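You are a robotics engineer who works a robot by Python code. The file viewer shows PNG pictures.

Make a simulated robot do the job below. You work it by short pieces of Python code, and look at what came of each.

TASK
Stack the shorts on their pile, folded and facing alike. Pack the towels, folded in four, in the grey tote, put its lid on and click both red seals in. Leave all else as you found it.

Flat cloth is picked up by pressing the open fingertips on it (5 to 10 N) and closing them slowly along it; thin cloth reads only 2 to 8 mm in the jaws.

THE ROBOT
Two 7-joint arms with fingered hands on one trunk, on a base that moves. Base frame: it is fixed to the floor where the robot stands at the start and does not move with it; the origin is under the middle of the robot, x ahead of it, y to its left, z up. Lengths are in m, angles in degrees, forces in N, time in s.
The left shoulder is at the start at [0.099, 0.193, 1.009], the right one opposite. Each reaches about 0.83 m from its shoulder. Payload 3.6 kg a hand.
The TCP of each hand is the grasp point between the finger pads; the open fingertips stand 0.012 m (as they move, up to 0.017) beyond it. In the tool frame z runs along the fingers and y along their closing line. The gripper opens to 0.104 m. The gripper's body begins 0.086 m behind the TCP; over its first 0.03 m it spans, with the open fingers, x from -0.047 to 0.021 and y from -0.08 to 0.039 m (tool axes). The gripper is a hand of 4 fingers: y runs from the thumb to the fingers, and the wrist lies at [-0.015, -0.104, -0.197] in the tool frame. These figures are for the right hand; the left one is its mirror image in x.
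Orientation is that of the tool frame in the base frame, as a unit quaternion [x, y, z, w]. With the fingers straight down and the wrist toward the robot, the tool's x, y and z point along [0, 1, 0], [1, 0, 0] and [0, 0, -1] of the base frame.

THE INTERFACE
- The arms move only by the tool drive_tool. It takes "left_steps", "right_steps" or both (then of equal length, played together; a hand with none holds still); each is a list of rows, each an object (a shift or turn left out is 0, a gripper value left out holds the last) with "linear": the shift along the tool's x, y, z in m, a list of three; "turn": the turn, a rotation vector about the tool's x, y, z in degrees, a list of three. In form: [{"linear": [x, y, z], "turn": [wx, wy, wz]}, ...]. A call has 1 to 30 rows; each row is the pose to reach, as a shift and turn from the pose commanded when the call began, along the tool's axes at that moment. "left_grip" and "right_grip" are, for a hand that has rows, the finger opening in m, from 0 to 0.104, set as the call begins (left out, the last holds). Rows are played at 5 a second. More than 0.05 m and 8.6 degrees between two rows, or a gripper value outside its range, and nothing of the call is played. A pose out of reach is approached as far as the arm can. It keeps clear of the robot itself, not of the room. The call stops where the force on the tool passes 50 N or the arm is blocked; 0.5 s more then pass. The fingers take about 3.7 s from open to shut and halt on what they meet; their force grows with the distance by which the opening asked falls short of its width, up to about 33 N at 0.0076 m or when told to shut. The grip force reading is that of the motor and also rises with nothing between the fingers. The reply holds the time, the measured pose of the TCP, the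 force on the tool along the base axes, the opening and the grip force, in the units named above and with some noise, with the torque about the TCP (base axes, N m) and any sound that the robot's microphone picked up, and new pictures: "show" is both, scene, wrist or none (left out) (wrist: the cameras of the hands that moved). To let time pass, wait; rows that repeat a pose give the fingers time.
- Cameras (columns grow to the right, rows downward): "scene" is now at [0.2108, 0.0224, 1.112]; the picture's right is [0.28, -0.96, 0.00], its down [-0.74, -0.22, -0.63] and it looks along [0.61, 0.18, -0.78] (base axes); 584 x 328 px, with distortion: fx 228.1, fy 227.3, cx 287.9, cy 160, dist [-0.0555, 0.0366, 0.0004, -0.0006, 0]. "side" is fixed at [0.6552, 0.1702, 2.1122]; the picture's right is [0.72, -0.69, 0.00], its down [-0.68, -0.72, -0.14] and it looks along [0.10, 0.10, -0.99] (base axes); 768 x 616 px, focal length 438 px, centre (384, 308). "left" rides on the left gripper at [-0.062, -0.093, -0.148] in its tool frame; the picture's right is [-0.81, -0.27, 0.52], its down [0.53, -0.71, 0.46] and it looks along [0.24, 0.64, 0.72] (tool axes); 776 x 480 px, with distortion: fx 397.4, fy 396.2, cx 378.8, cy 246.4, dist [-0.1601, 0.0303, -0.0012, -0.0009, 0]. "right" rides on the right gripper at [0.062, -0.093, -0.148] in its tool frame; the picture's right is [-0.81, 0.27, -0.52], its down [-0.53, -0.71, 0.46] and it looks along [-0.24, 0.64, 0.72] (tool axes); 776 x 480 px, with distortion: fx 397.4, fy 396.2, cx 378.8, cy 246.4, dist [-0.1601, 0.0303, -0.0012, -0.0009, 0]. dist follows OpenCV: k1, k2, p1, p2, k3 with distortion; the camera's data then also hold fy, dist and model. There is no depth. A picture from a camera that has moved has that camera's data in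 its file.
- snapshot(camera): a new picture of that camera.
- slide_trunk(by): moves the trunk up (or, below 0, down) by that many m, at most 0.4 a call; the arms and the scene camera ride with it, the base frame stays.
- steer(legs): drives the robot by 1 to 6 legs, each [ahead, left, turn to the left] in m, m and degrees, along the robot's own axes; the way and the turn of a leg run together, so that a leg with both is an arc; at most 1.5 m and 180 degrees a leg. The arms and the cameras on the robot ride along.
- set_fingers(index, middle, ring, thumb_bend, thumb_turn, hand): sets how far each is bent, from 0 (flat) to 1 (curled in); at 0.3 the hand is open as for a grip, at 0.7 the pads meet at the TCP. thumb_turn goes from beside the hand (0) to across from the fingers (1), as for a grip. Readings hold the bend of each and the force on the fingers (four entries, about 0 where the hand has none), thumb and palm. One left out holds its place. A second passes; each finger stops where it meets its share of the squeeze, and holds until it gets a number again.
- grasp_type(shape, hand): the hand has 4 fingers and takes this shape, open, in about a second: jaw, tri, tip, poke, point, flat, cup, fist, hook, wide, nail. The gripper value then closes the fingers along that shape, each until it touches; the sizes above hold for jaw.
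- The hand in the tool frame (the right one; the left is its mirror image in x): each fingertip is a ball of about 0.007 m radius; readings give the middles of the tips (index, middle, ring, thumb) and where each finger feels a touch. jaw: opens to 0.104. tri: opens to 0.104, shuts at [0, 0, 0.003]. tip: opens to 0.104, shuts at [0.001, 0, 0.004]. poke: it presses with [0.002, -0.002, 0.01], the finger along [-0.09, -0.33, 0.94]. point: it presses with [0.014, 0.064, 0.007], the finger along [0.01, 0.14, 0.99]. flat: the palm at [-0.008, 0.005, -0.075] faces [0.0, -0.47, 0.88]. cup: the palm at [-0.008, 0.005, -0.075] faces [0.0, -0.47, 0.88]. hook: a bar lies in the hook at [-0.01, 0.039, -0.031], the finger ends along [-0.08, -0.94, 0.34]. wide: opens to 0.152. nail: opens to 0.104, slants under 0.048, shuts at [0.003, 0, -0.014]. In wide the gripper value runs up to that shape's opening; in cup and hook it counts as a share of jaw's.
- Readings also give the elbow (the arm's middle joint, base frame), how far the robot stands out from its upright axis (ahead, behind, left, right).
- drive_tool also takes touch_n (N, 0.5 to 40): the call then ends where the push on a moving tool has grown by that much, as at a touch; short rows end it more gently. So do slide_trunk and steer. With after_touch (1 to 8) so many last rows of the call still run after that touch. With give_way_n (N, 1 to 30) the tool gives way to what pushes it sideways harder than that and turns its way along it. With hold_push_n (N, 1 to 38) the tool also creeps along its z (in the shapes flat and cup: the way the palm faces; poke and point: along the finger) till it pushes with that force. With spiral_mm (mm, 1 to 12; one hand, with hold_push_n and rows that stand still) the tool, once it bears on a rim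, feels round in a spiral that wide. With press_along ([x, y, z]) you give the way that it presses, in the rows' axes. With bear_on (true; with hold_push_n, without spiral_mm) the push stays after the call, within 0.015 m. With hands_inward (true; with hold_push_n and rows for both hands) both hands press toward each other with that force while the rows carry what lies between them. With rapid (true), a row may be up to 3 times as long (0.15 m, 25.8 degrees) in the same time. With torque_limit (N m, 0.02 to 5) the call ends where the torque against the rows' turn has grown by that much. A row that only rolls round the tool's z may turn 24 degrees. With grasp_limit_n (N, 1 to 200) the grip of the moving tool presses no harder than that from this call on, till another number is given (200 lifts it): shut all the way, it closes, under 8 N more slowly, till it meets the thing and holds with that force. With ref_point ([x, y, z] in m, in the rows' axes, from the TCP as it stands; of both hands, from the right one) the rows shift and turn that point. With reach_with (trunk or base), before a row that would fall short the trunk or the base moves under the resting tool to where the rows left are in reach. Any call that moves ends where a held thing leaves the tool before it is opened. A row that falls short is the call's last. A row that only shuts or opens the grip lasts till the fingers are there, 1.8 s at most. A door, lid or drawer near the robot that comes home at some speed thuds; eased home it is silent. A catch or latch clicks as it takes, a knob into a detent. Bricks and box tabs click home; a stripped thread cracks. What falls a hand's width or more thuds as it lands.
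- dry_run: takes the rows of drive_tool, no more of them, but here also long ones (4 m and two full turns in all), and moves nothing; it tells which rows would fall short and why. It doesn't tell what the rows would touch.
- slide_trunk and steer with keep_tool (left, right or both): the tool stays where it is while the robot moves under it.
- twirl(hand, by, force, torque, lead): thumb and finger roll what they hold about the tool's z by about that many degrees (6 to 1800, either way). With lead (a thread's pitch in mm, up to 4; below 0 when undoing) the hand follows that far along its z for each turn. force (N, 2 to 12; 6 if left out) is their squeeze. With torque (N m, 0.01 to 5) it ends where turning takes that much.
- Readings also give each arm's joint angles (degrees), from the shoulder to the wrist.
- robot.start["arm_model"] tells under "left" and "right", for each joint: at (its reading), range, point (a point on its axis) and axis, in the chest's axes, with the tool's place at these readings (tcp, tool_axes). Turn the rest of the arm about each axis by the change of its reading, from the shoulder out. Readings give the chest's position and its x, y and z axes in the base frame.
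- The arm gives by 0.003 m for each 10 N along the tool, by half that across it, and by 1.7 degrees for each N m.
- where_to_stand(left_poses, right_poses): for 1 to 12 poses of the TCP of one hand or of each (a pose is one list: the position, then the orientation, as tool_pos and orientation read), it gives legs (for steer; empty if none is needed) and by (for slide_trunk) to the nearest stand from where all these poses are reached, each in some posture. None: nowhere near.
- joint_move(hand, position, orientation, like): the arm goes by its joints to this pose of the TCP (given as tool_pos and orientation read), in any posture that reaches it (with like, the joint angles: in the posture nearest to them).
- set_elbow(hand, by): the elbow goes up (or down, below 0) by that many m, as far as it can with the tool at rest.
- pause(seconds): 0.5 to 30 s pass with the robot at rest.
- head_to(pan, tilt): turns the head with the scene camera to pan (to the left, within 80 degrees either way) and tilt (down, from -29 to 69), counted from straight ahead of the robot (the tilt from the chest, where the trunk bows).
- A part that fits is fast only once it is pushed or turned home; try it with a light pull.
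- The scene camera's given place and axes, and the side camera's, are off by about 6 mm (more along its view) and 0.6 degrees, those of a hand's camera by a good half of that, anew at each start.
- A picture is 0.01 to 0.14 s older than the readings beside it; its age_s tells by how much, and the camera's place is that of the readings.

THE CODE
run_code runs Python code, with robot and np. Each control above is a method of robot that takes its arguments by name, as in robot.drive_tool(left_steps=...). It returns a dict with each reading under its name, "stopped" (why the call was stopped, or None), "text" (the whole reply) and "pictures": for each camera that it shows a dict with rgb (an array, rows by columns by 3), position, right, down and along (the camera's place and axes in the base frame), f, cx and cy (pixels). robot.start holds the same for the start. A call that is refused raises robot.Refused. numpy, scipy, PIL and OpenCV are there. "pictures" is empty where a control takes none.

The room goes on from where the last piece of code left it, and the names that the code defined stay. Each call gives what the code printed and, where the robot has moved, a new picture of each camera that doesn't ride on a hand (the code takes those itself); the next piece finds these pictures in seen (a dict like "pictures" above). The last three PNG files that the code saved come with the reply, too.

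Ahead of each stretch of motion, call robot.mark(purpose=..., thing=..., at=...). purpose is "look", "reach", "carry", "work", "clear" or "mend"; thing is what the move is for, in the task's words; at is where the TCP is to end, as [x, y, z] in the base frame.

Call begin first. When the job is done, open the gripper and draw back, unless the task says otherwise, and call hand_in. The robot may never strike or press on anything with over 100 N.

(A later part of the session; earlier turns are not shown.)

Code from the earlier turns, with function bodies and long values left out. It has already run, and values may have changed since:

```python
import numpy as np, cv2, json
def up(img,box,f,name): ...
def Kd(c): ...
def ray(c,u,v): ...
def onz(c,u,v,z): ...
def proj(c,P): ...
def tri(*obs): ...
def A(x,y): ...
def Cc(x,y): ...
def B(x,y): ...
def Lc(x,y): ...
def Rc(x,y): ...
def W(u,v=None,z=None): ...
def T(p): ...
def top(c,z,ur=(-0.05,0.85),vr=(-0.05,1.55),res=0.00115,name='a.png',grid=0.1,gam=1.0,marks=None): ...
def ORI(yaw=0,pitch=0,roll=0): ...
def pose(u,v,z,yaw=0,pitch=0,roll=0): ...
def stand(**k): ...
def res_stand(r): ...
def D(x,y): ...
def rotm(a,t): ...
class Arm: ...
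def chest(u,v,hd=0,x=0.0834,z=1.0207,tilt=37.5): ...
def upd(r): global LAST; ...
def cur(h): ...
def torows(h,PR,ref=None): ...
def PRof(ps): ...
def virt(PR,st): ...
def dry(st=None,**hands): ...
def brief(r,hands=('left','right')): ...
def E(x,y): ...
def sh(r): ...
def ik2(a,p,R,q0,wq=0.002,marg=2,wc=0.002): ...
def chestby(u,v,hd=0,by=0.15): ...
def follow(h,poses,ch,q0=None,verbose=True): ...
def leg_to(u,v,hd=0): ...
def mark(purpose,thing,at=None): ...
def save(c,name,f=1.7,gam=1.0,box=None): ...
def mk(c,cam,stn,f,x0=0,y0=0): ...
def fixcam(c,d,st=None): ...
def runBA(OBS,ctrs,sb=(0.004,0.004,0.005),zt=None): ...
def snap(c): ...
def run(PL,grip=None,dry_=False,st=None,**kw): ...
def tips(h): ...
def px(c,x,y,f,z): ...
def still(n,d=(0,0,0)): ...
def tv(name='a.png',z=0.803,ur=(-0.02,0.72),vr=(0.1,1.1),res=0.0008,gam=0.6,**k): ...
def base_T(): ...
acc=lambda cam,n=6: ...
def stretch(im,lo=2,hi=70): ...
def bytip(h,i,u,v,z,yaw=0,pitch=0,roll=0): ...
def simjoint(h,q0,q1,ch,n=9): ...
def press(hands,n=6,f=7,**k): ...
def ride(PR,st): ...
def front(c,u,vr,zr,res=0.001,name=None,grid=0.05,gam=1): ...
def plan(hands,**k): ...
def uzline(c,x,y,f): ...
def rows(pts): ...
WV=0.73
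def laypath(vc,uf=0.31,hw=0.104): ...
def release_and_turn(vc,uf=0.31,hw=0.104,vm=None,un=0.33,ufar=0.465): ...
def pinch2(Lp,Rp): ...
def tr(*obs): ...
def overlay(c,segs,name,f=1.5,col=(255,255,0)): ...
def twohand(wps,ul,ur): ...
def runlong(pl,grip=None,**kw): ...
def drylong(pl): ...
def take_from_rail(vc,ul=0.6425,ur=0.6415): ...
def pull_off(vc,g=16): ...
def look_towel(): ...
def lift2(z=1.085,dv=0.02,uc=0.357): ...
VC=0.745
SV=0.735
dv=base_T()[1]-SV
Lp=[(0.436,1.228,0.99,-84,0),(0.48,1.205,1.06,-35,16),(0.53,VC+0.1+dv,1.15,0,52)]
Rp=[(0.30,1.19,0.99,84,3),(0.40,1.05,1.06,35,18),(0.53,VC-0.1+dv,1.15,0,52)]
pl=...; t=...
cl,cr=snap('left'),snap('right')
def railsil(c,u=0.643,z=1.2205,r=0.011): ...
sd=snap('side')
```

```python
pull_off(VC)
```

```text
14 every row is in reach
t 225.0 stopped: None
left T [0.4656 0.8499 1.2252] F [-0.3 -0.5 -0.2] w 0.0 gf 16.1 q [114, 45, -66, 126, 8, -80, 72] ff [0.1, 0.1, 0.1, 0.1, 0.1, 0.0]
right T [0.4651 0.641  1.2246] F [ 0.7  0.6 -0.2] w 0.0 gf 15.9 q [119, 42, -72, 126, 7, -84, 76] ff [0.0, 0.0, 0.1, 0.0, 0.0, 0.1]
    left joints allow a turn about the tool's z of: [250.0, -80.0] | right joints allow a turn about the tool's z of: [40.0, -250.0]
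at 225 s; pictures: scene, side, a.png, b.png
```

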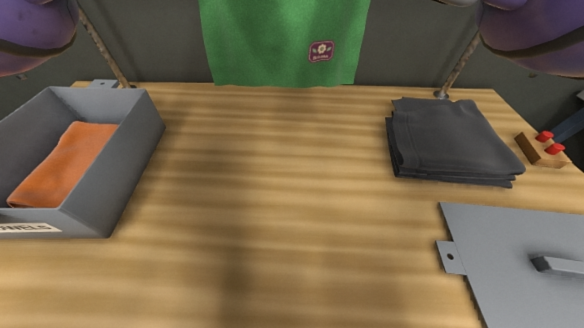

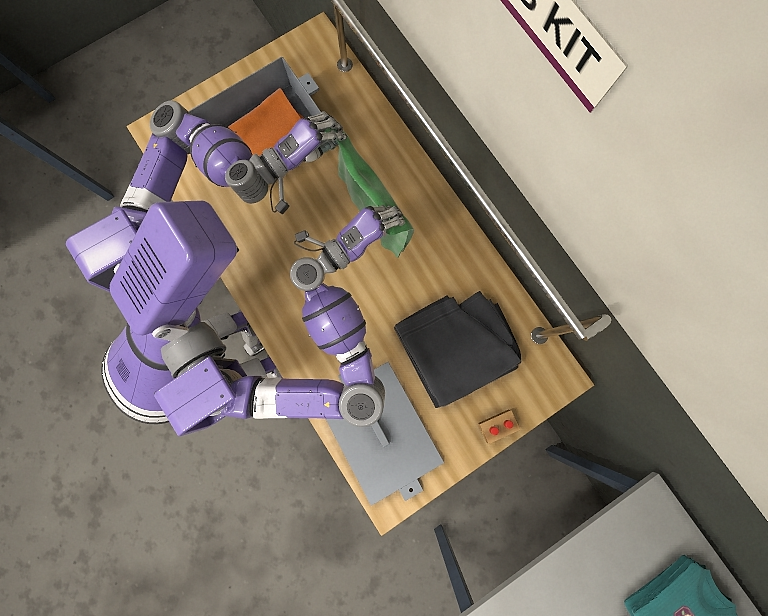

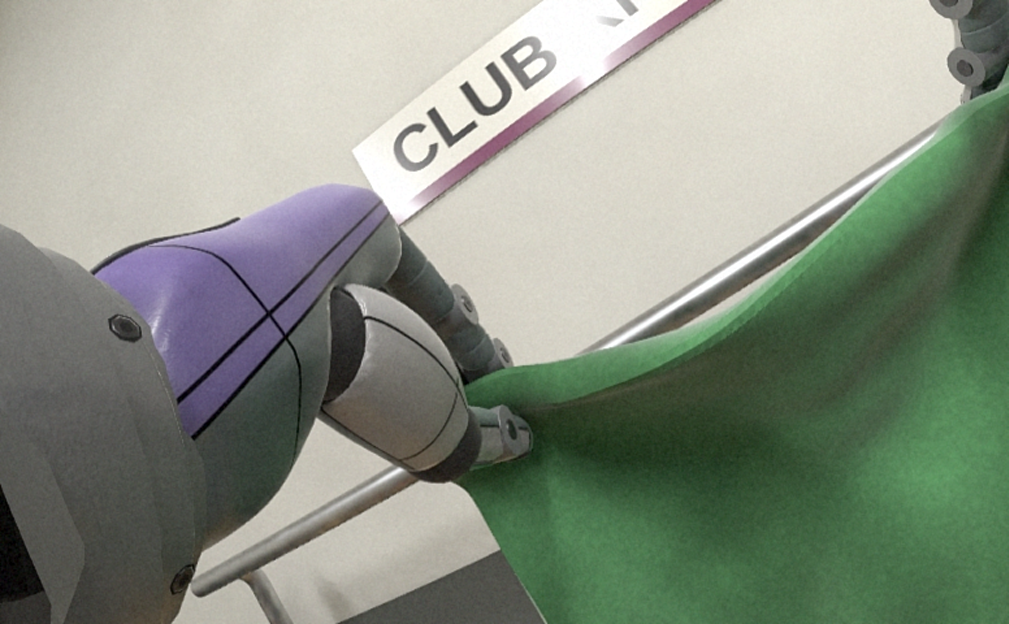

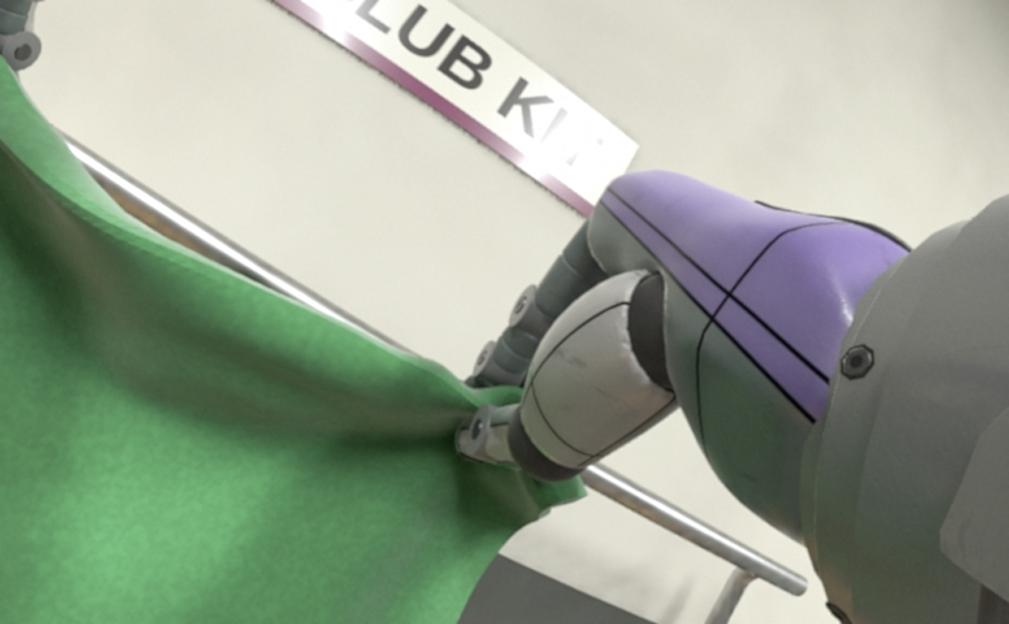

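```python
pl=plan(laypath(WV),v=0.115,w=25);t=drylong(pl);print(len(pl['left']),t)
if t.startswith('every'):
    mark('carry','towels',(0.31,WV+0.104,0.83))
    r=runlong(pl)
    tv('a.png',0.808,(0.15,0.68),(0.45,1.0),0.0006,0.8);save(snap('scene'),'b.png',2)
```

```text
28 every row is in reach
t 233.6 stopped: None
left T [0.3087 0.8331 0.8306] F [-0.4 -0.1 -0.1] w 0.0 gf 15.4 q [77, 47, -89, 136, -10, -89, 90] ff [0.0, 0.1, 0.1, 0.0, 0.1, 0.1]
right T [0.3097 0.6257 0.8304] F [0.8 0.6 0.3] w 0.0 gf 15.8 q [81, 50, -94, 137, -10, -88, 93] ff [0.1, 0.0, 0.0, 0.0, 0.0, 0.0]
    left joints allow a turn about the tool's z of: [90.0, -80.0] | right joints allow a turn about the tool's z of: [80.0, -90.0]
at 234 s; pictures: scene, side, a.png, b.png
```

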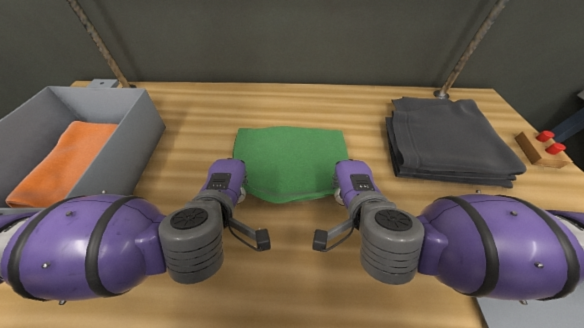

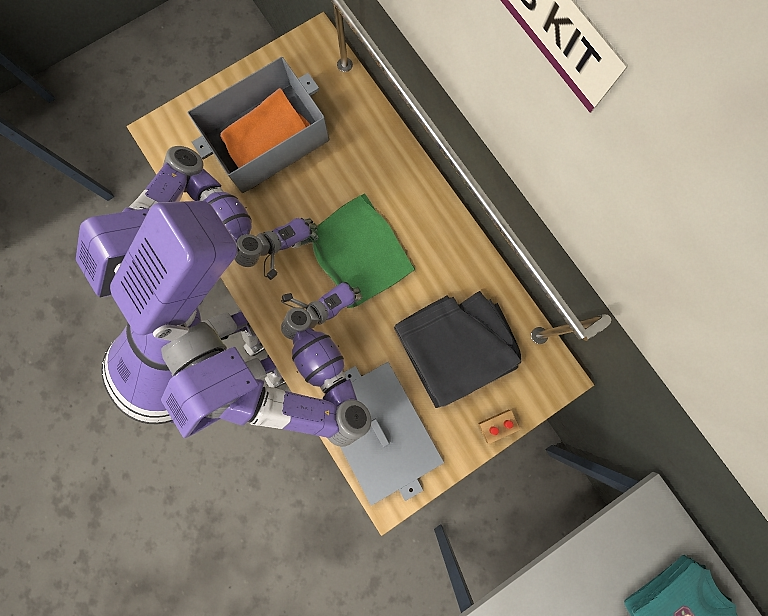

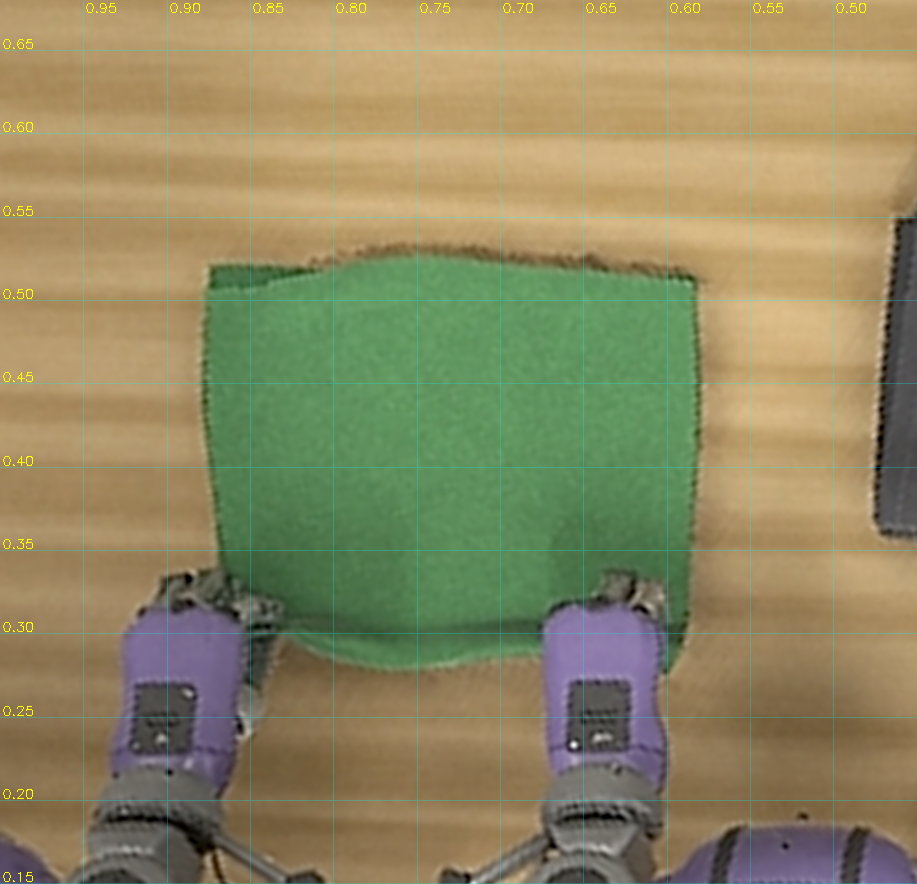

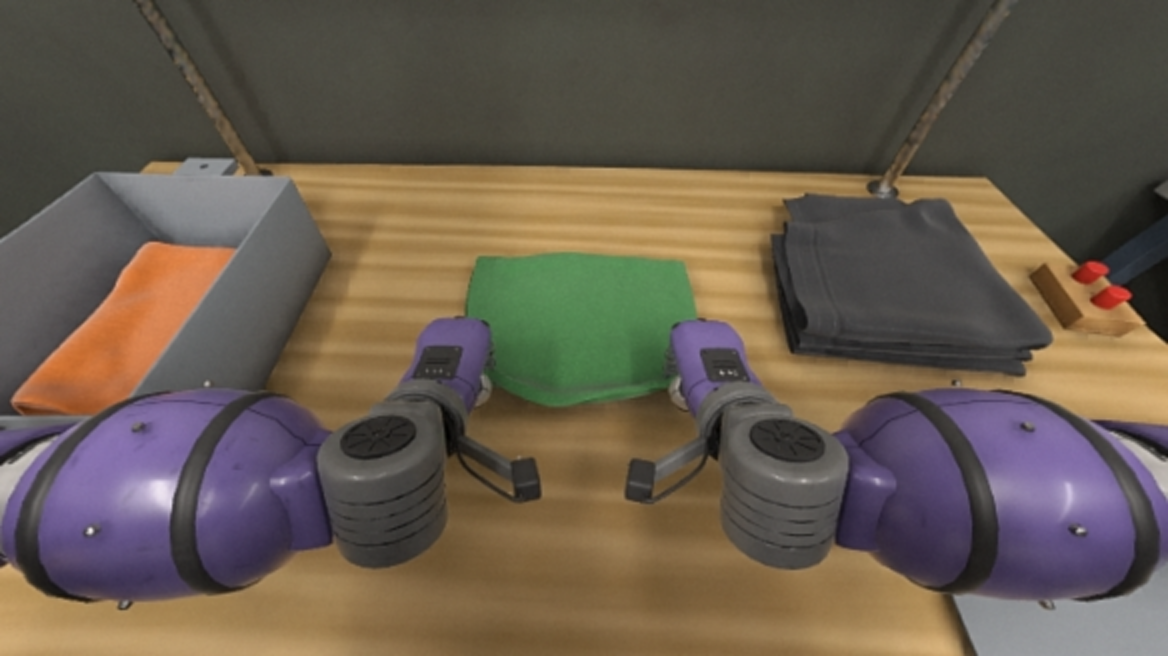

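```python
pl=release_and_turn(WV,vm=0.73,un=0.325,ufar=0.467);t=drylong(pl);print(len(pl['left']),t)
if t.startswith('every'):
    mark('reach','towels',(0.467,0.732,0.865))
    r=runlong(pl,grip=dict(left=0.055,right=0.055),grasp_limit_n=200);look_towel()
```

```text
22 every row is in reach
t 241.0 stopped: None
left T [0.4667 0.7322 0.8652] F [-0.5  0.   0. ] w 0.0544 gf 0.0 q [105, 20, -80, 63, 103, -61, -55] ff [0.0, 0.0, 0.0, 0.1, 0.0, 0.0]
right T [0.3254 0.7283 0.8643] F [0.5 0.5 0.1] w 0.0554 gf 0.1 q [108, 38, -92, 104, 96, -50, -28] ff [0.0, 0.1, 0.0, 0.0, 0.0, 0.0]
    left joints allow a turn about the tool's z of: [30.0, -70.0] | right joints allow a turn about the tool's z of: [160.0, -100.0]
at 241 s; pictures: scene, side, a.png, b.png
```

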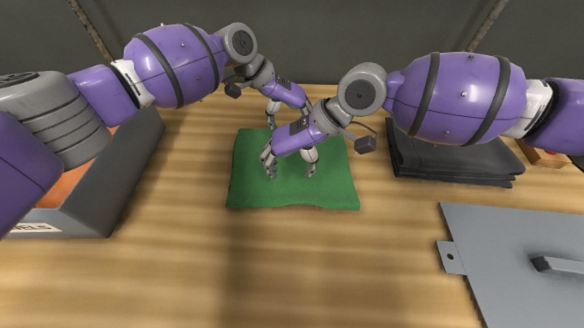

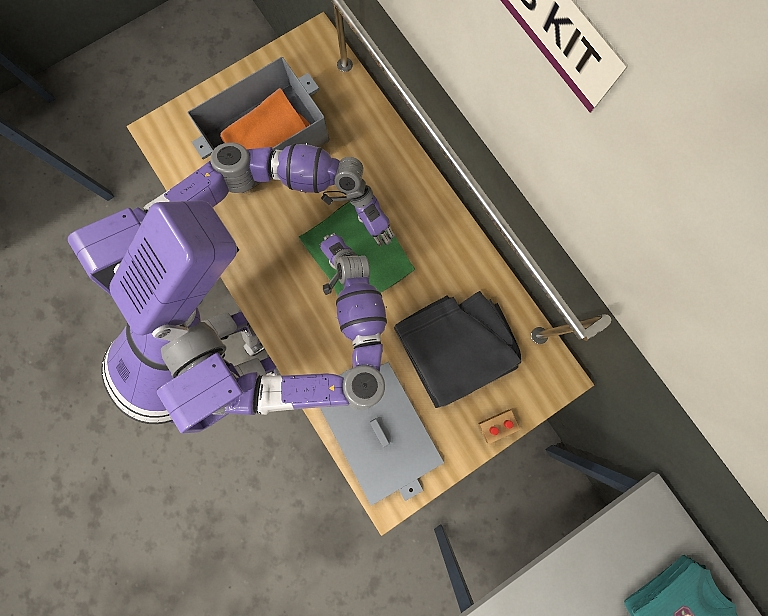

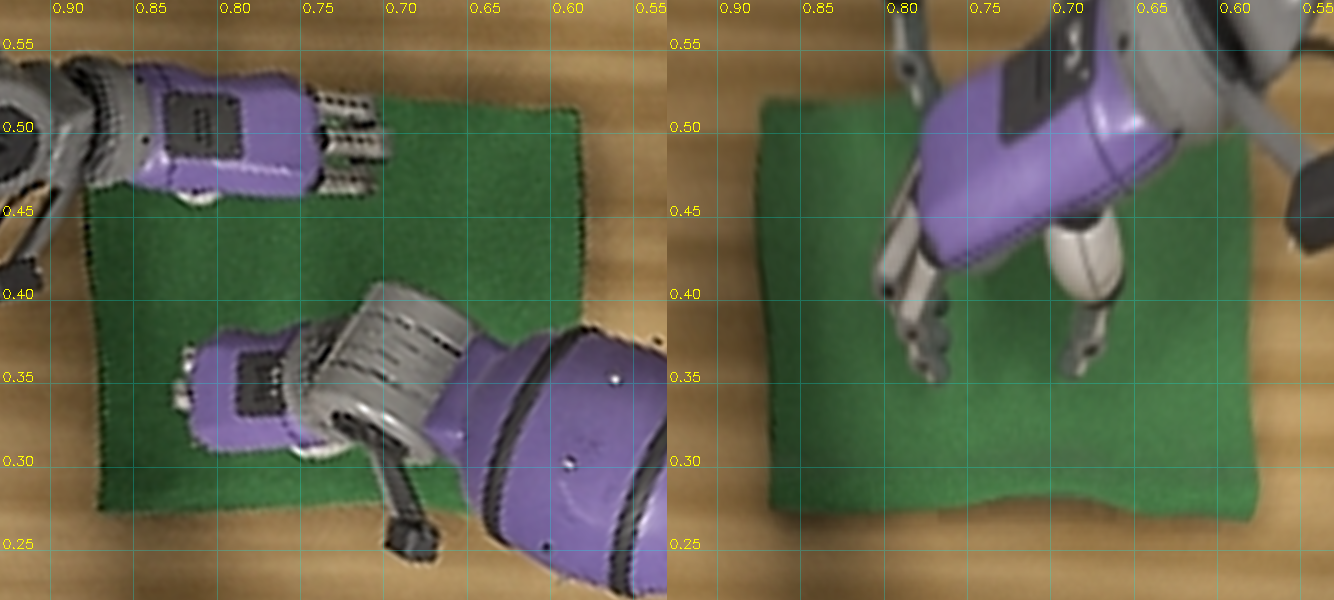

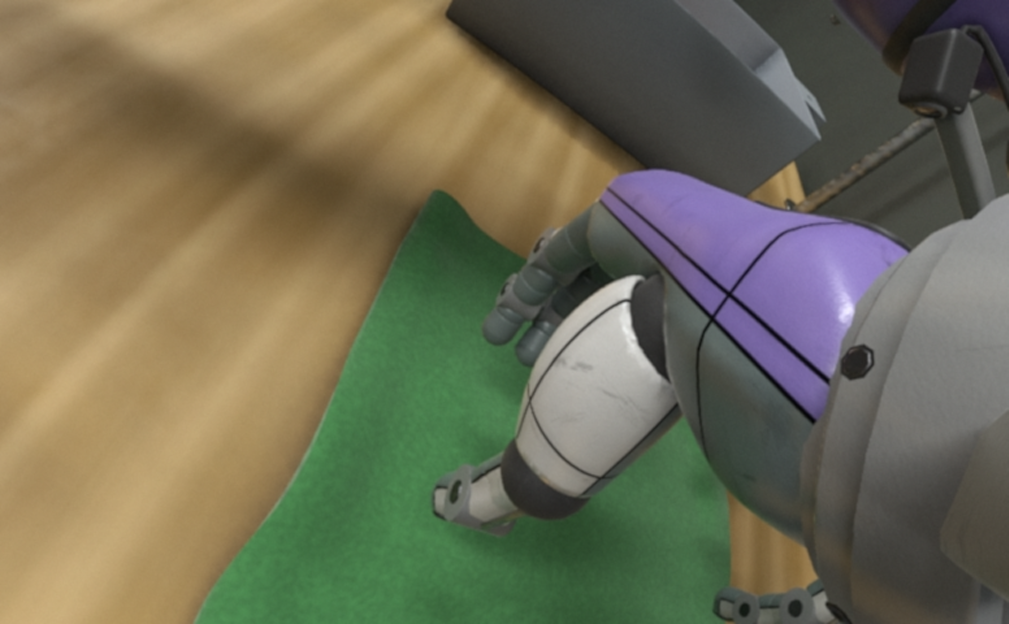

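```python
mark('reach','towels',(0.467,0.729,0.821))
pinch2((0.467,0.729,0.821,-88,0,0),(0.324,0.725,0.821,92,0,0))
save(snap('left'),'a.png',1.3,0.8);save(snap('right'),'b.png',1.3,0.8)
```

```text
t 242.2 stopped: None
left T [0.4677 0.729  0.8209] F [-0.4  0.2  0.2] w 0.0544 gf 0.0 q [101, 15, -79, 52, 104, -63, -62] ff [0.0, 0.1, 0.1, 0.0, 0.0, 0.0]
right T [0.3242 0.7247 0.8209] F [0.7 0.5 0.4] w 0.0554 gf 0.0 q [104, 37, -94, 100, 98, -47, -38] ff [0.0, 0.1, 0.1, 0.1, 0.1, 0.0]
    left joints allow a turn about the tool's z of: [20.0, -70.0] | right joints allow a turn about the tool's z of: [180.0, -110.0]
t 243.9 stopped: None
left T [0.4677 0.7283 0.8167] F [-0.9  1.5  7.3] w 0.0549 gf 0.1 q [100, 14, -79, 51, 104, -62, -62] ff [0.0, 0.0, 0.1, 0.0, 0.0, 0.1]
right T [0.3244 0.7254 0.8168] F [ 0.8 -1.3  7.4] w 0.0542 gf 0.0 q [103, 37, -94, 99, 97, -47, -38] ff [0.0, 0.0, 0.0, 0.1, 0.0, 0.1]
    left joints allow a turn about the tool's z of: [20.0, -70.0] | right joints allow a turn about the tool's z of: [180.0, -110.0]
[[0.4624 0.6938 0.8129]
 [0.4802 0.6944 0.8125]
 [0.4957 0.6937 0.8169]
 [0.4663 0.7641 0.8132]] [[0.3176 0.7598 0.8126]
 [0.3342 0.7605 0.8136]
 [0.3506 0.7606 0.8174]
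 [0.325  0.689  0.8146]]
t 248.6 stopped: None
left T [0.4671 0.7281 0.8186] F [-1.3  0.2  7.3] w 0.0 gf 32.7 q [100, 15, -79, 52, 104, -62, -62] ff [0.0, 0.0, 0.0, 0.1, 0.1, 0.1]
right T [0.3245 0.7248 0.8181] F [ 1.9 -0.7  6.4] w 0.0 gf 32.9 q [104, 37, -94, 99, 97, -47, -38] ff [0.0, 0.0, 0.0, 0.0, 0.1, 0.0]
    left joints allow a turn about the tool's z of: [20.0, -70.0] | right joints allow a turn about the tool's z of: [180.0, -110.0]
at 249 s; pictures: scene, side, a.png, b.png
```

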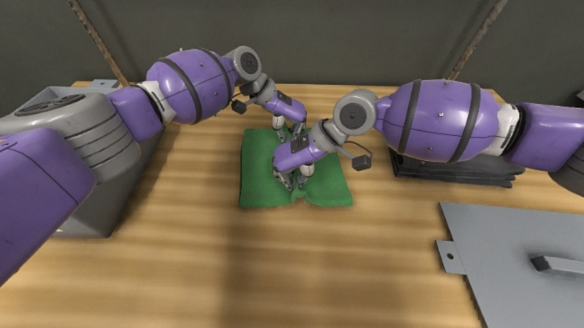

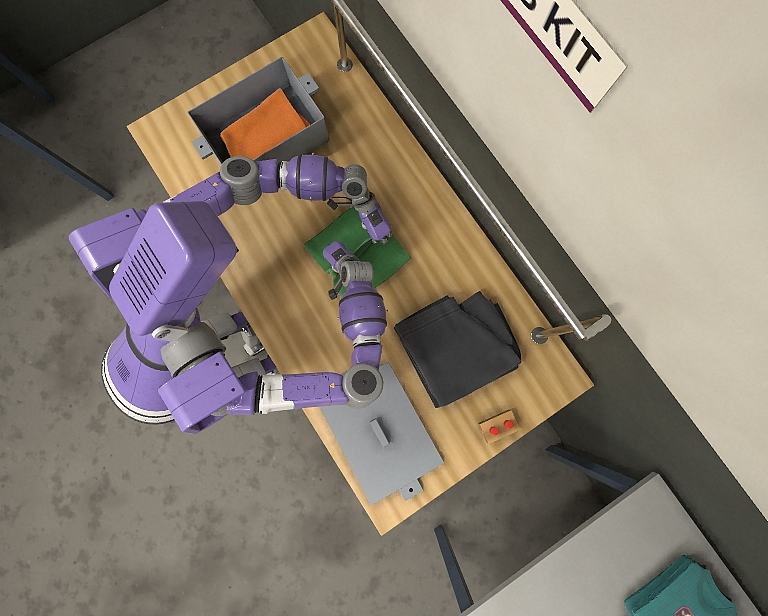

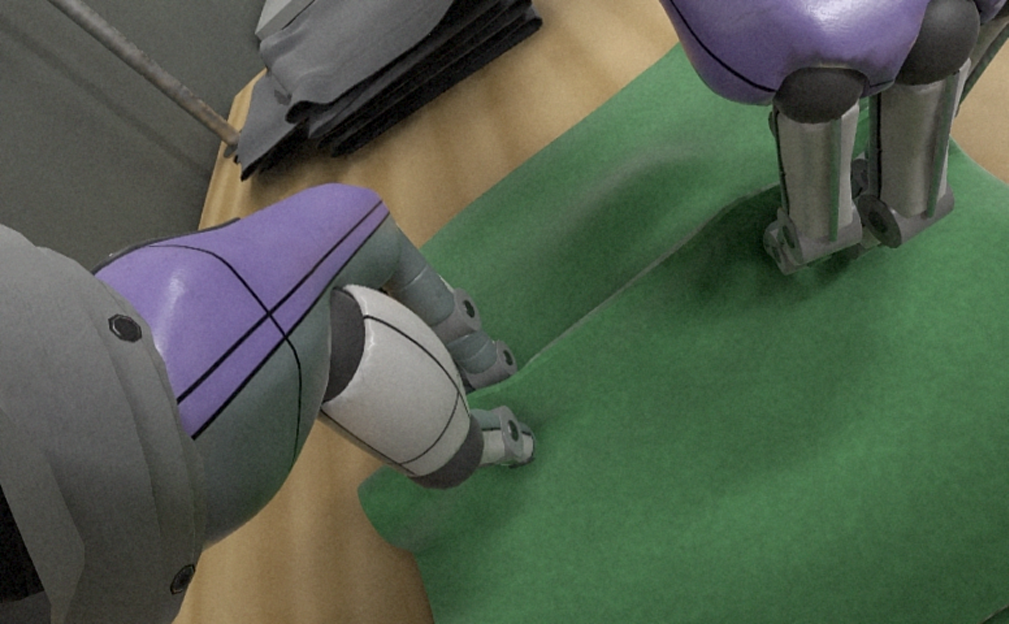

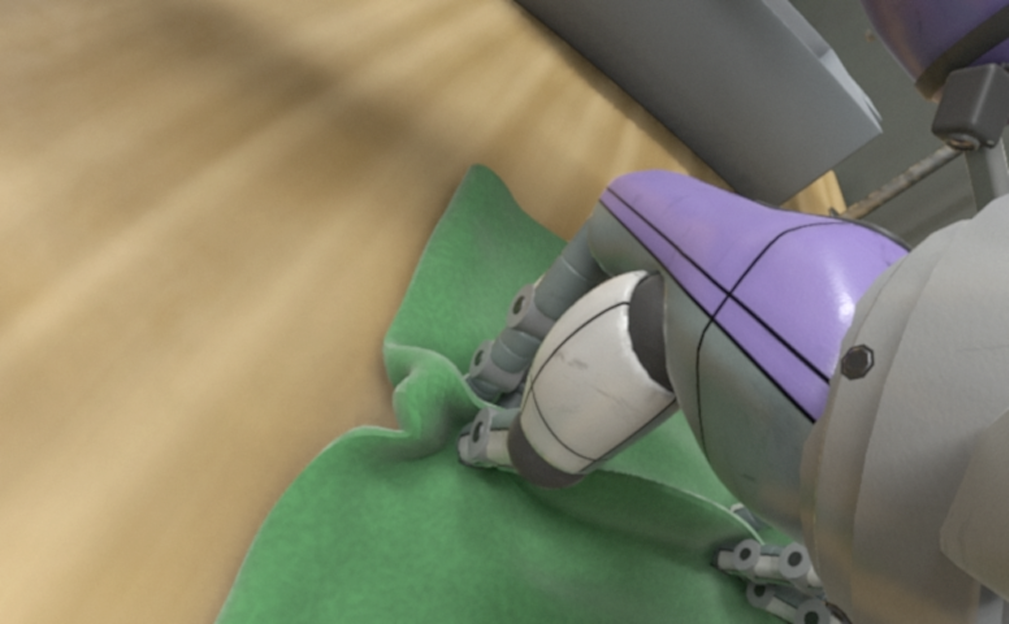

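```python
pl_,pr_=T(cur('left')[0]),T(cur('right')[0])
mark('carry','towels',(0.43,0.747,1.085))
pl=plan(dict(left=[(pl_[0],pl_[1],0.89,-88)],right=[(pr_[0],pr_[1],0.89,92)]),v=0.09);r=run(pl)
save(snap('left'),'a.png',1.3,0.8);save(snap('right'),'b.png',1.3,0.8);tv('c.png',0.82,(0.2,0.6),(0.5,0.95),0.0006,0.8)
```

```text
t 250.0 stopped: None
left T [0.4673 0.7281 0.8869] F [-0.6 -0.  -0.4] w 0.0 gf 33.3 q [106, 17, -76, 58, 103, -68, -54] ff [0.1, 0.0, 0.1, 0.1, 0.0, 0.1]
right T [0.324  0.7246 0.8862] F [ 1.   0.7 -0.2] w 0.0 gf 32.7 q [109, 39, -90, 104, 101, -54, -34] ff [0.0, 0.0, 0.0, 0.0, 0.0, 0.1]
    left joints allow a turn about the tool's z of: [20.0, -70.0] | right joints allow a turn about the tool's z of: [160.0, -100.0]
at 250 s; pictures: scene, side, a.png, b.png, c.png
```

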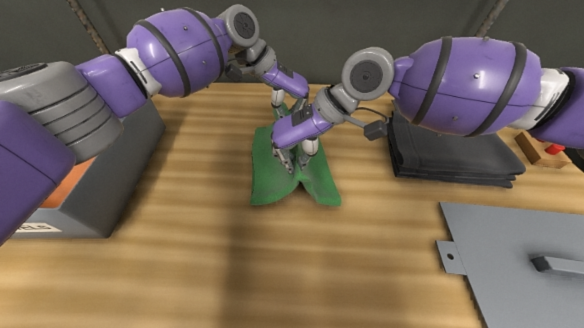

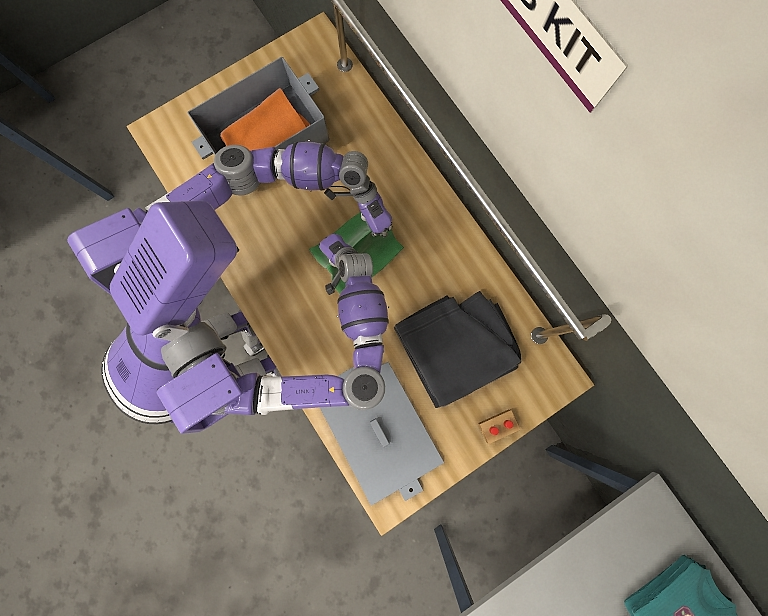

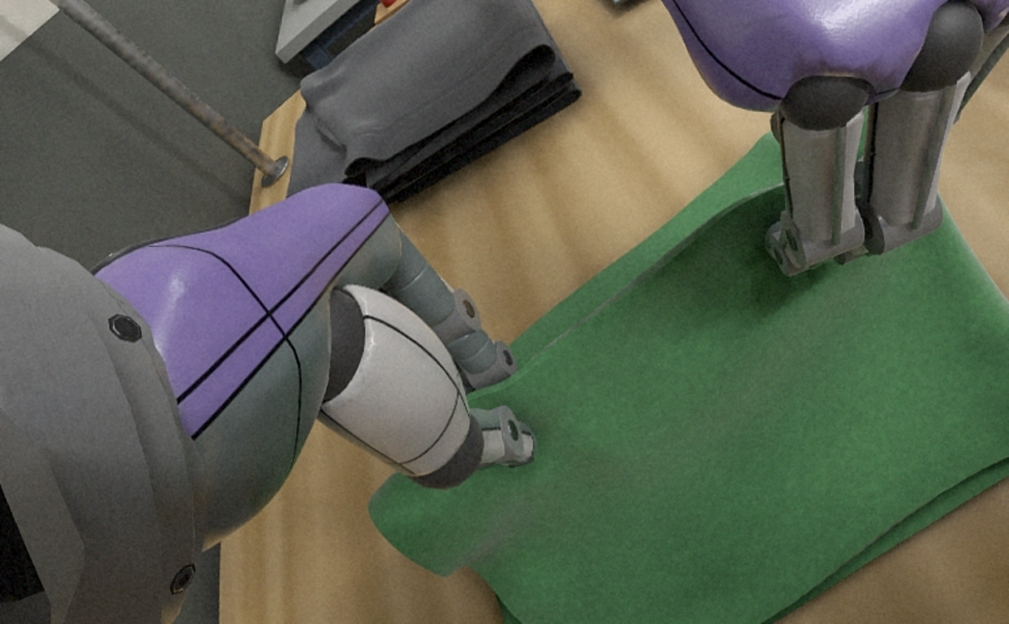

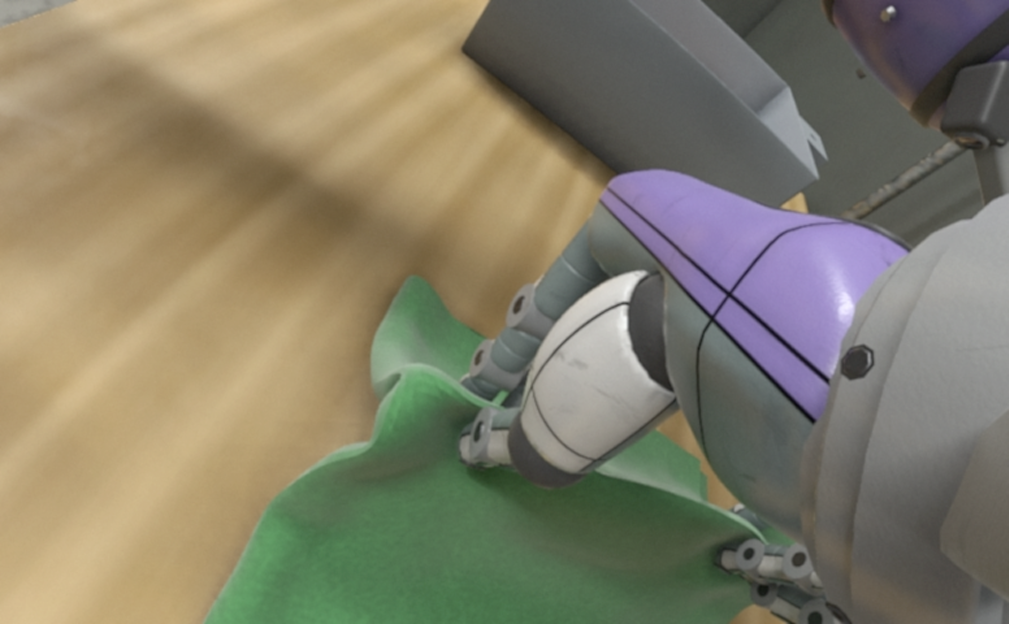

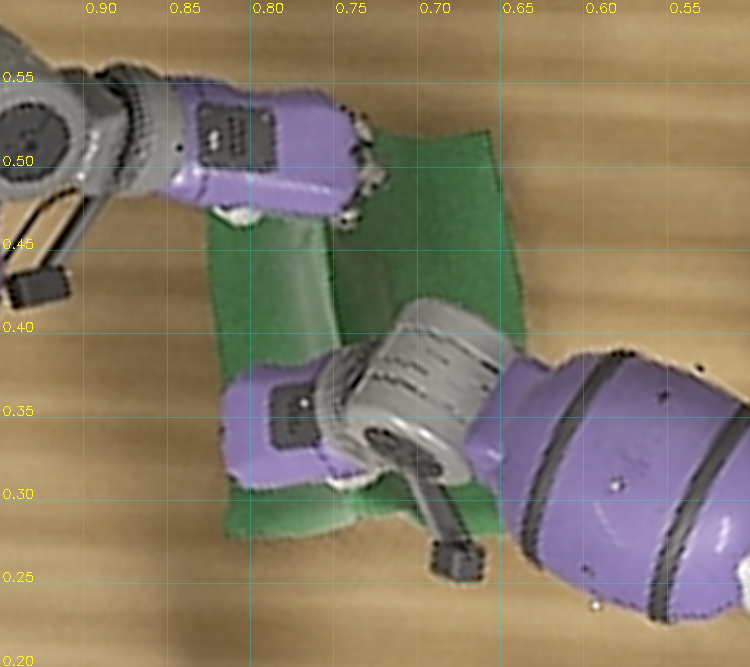

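```python
pl_,pr_=T(cur('left')[0]),T(cur('right')[0]);d=np.linalg.norm((pl_-pr_)[:2]);vm=(pl_[1]+pr_[1])/2+0.02;uc=0.364
UL,UR=uc+d/2,uc-d/2
pl=plan(dict(left=[(UL,vm,1.085,-90)],right=[(UR,vm,1.085,90)]),v=0.12);t=run(pl,dry_=True);print(len(pl['left']),t)
if t.startswith('every'):
    mark('carry','towels',(UL,vm,1.085));r=run(pl)
    save(snap('left'),'a.png',1.3,0.8);save(snap('right'),'b.png',1.3,0.8);save(snap('scene'),'c.png',2)
```

```text
10 every row is in reach
t 252.5 stopped: None
left T [0.4355 0.7466 1.085 ] F [-0.3  0.1 -0.6] w 0.0 gf 33.1 q [124, 22, -72, 67, 111, -83, -42] ff [0.1, 0.0, 0.0, 0.1, 0.1, 0.1]
right T [0.2933 0.7472 1.0855] F [ 0.9  0.2 -0.3] w 0.0 gf 32.6 q [130, 36, -79, 106, 114, -69, -17] ff [0.1, 0.0, 0.0, 0.0, 0.0, 0.0]
    left joints allow a turn about the tool's z of: [40.0, -70.0] | right joints allow a turn about the tool's z of: [160.0, -100.0]
at 253 s; pictures: scene, side, a.png, b.png, c.png
```

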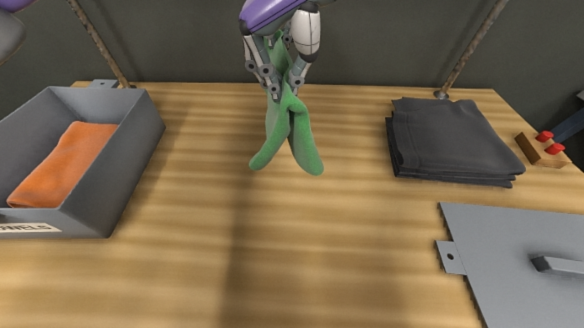

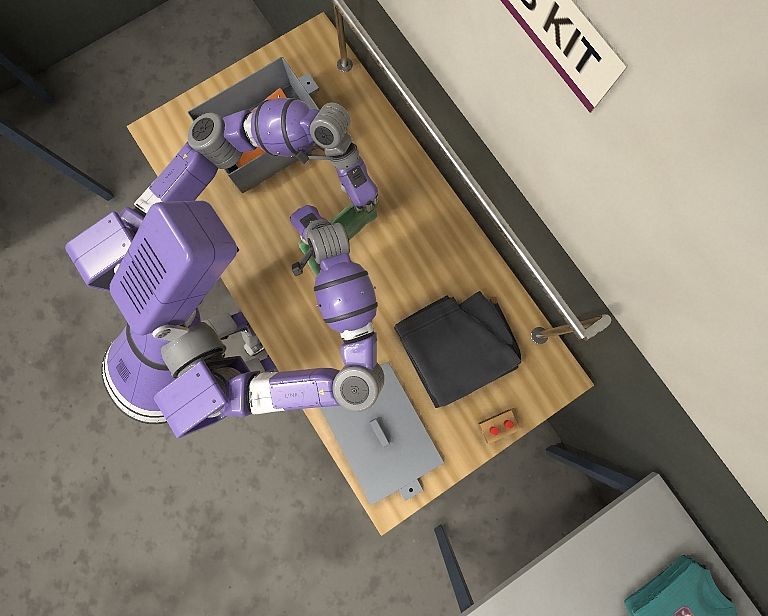

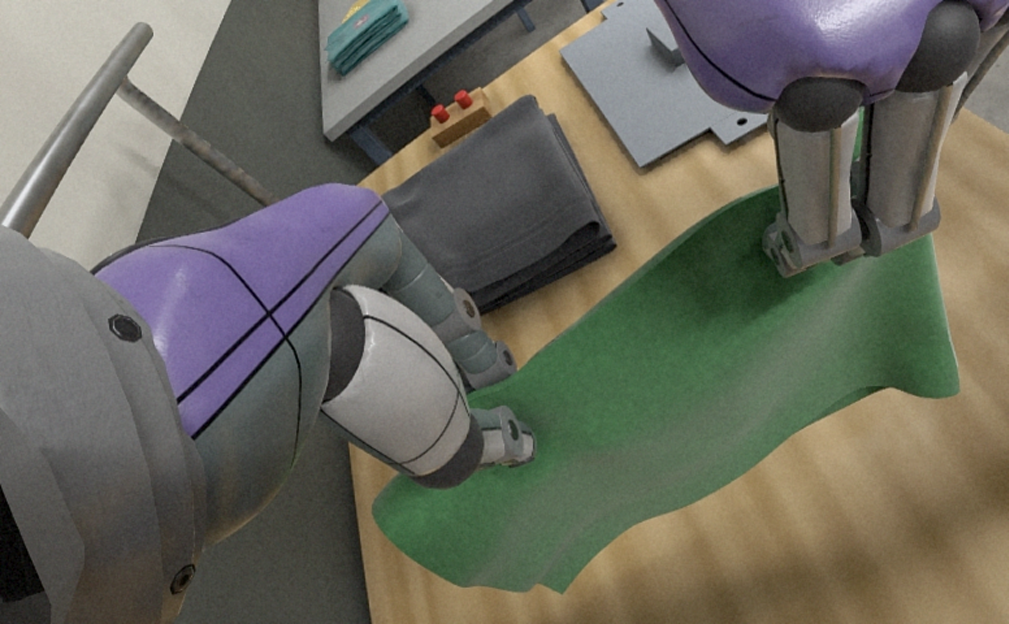

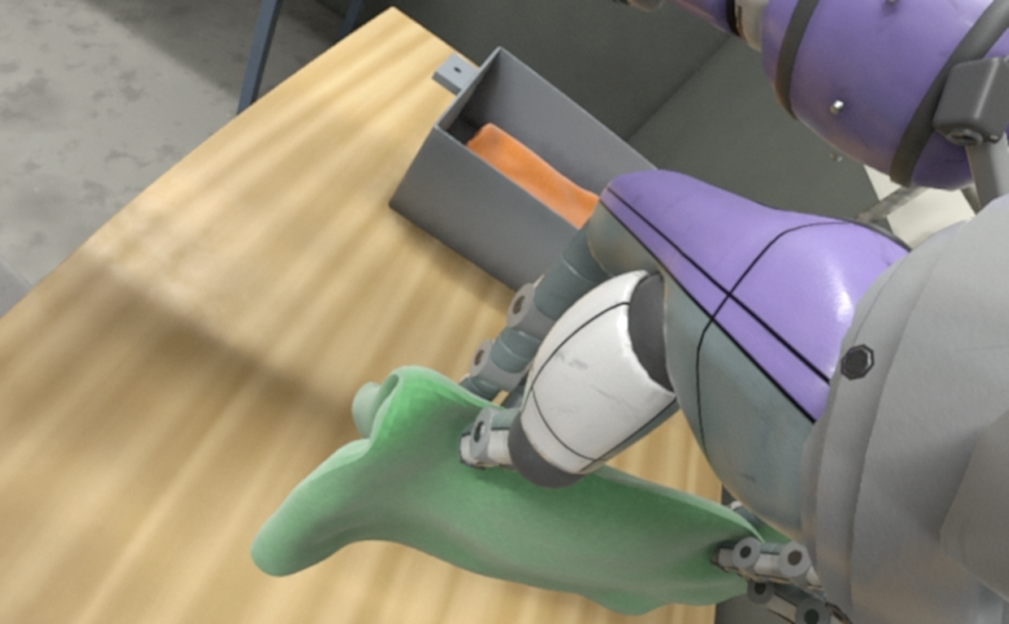

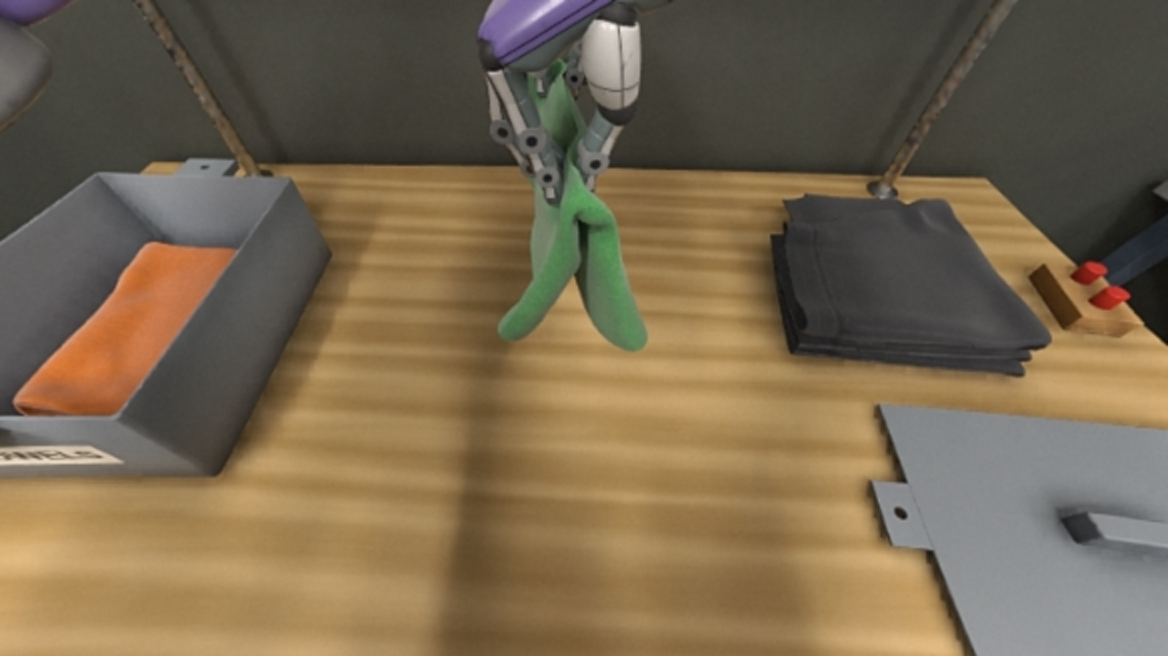

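```python
mark('carry','towels',(UL,1.168,0.943))
r=upd(robot.steer(legs=[leg_to(-0.135,1.008,0)]));brief(r);print(base_T())
pl=plan(twohand([(1.026,1.02,4,-4),(1.052,0.982,10,-12),(1.11,0.970,15,-20),(1.168,0.945,12,-20)],UL,UR),v=0.09);t=drylong(pl);print(len(pl['left']),t)
if t.startswith('every') and not r['stopped']:
    r=runlong(pl)
    save(snap('left'),'a.png',1.3,0.8);save(snap('right'),'b.png',1.3,0.8);save(snap('scene'),'c.png',2)
```

```text
t 256.3 stopped: None
left T [0.4363 1.0176 1.0847] F [-0.7  0.2 -0.5] w 0.0 gf 33.0 q [124, 22, -72, 67, 111, -83, -42] ff [0.0, 0.1, 0.0, 0.1, 0.1, 0.0]
right T [0.2942 1.0195 1.0854] F [ 0.6  0.5 -0.2] w 0.0 gf 32.9 q [130, 36, -79, 107, 114, -68, -17] ff [0.0, 0.0, 0.1, 0.1, 0.0, 0.0]
[-0.13406656  1.01019458 -0.23002577]
16 every row is in reach
t 259.9 stopped: None
left T [0.4361 1.168  0.945 ] F [-1.1 -0.2 -0.5] w 0.0 gf 33.0 q [101, 44, -65, 70, 119, -78, -69] ff [0.1, 0.1, 0.0, 0.0, 0.0, 0.1]
right T [0.2925 1.1682 0.9454] F [0.8 0.8 0. ] w 0.0 gf 33.0 q [125, -2, -94, 83, 98, -70, -6] ff [0.0, 0.0, 0.0, 0.0, 0.1, 0.0]
    left joints allow a turn about the tool's z of: [60.0, -60.0] | right joints allow a turn about the tool's z of: [80.0, -50.0]
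at 261 s; pictures: scene, side, a.png, b.png, c.png
```

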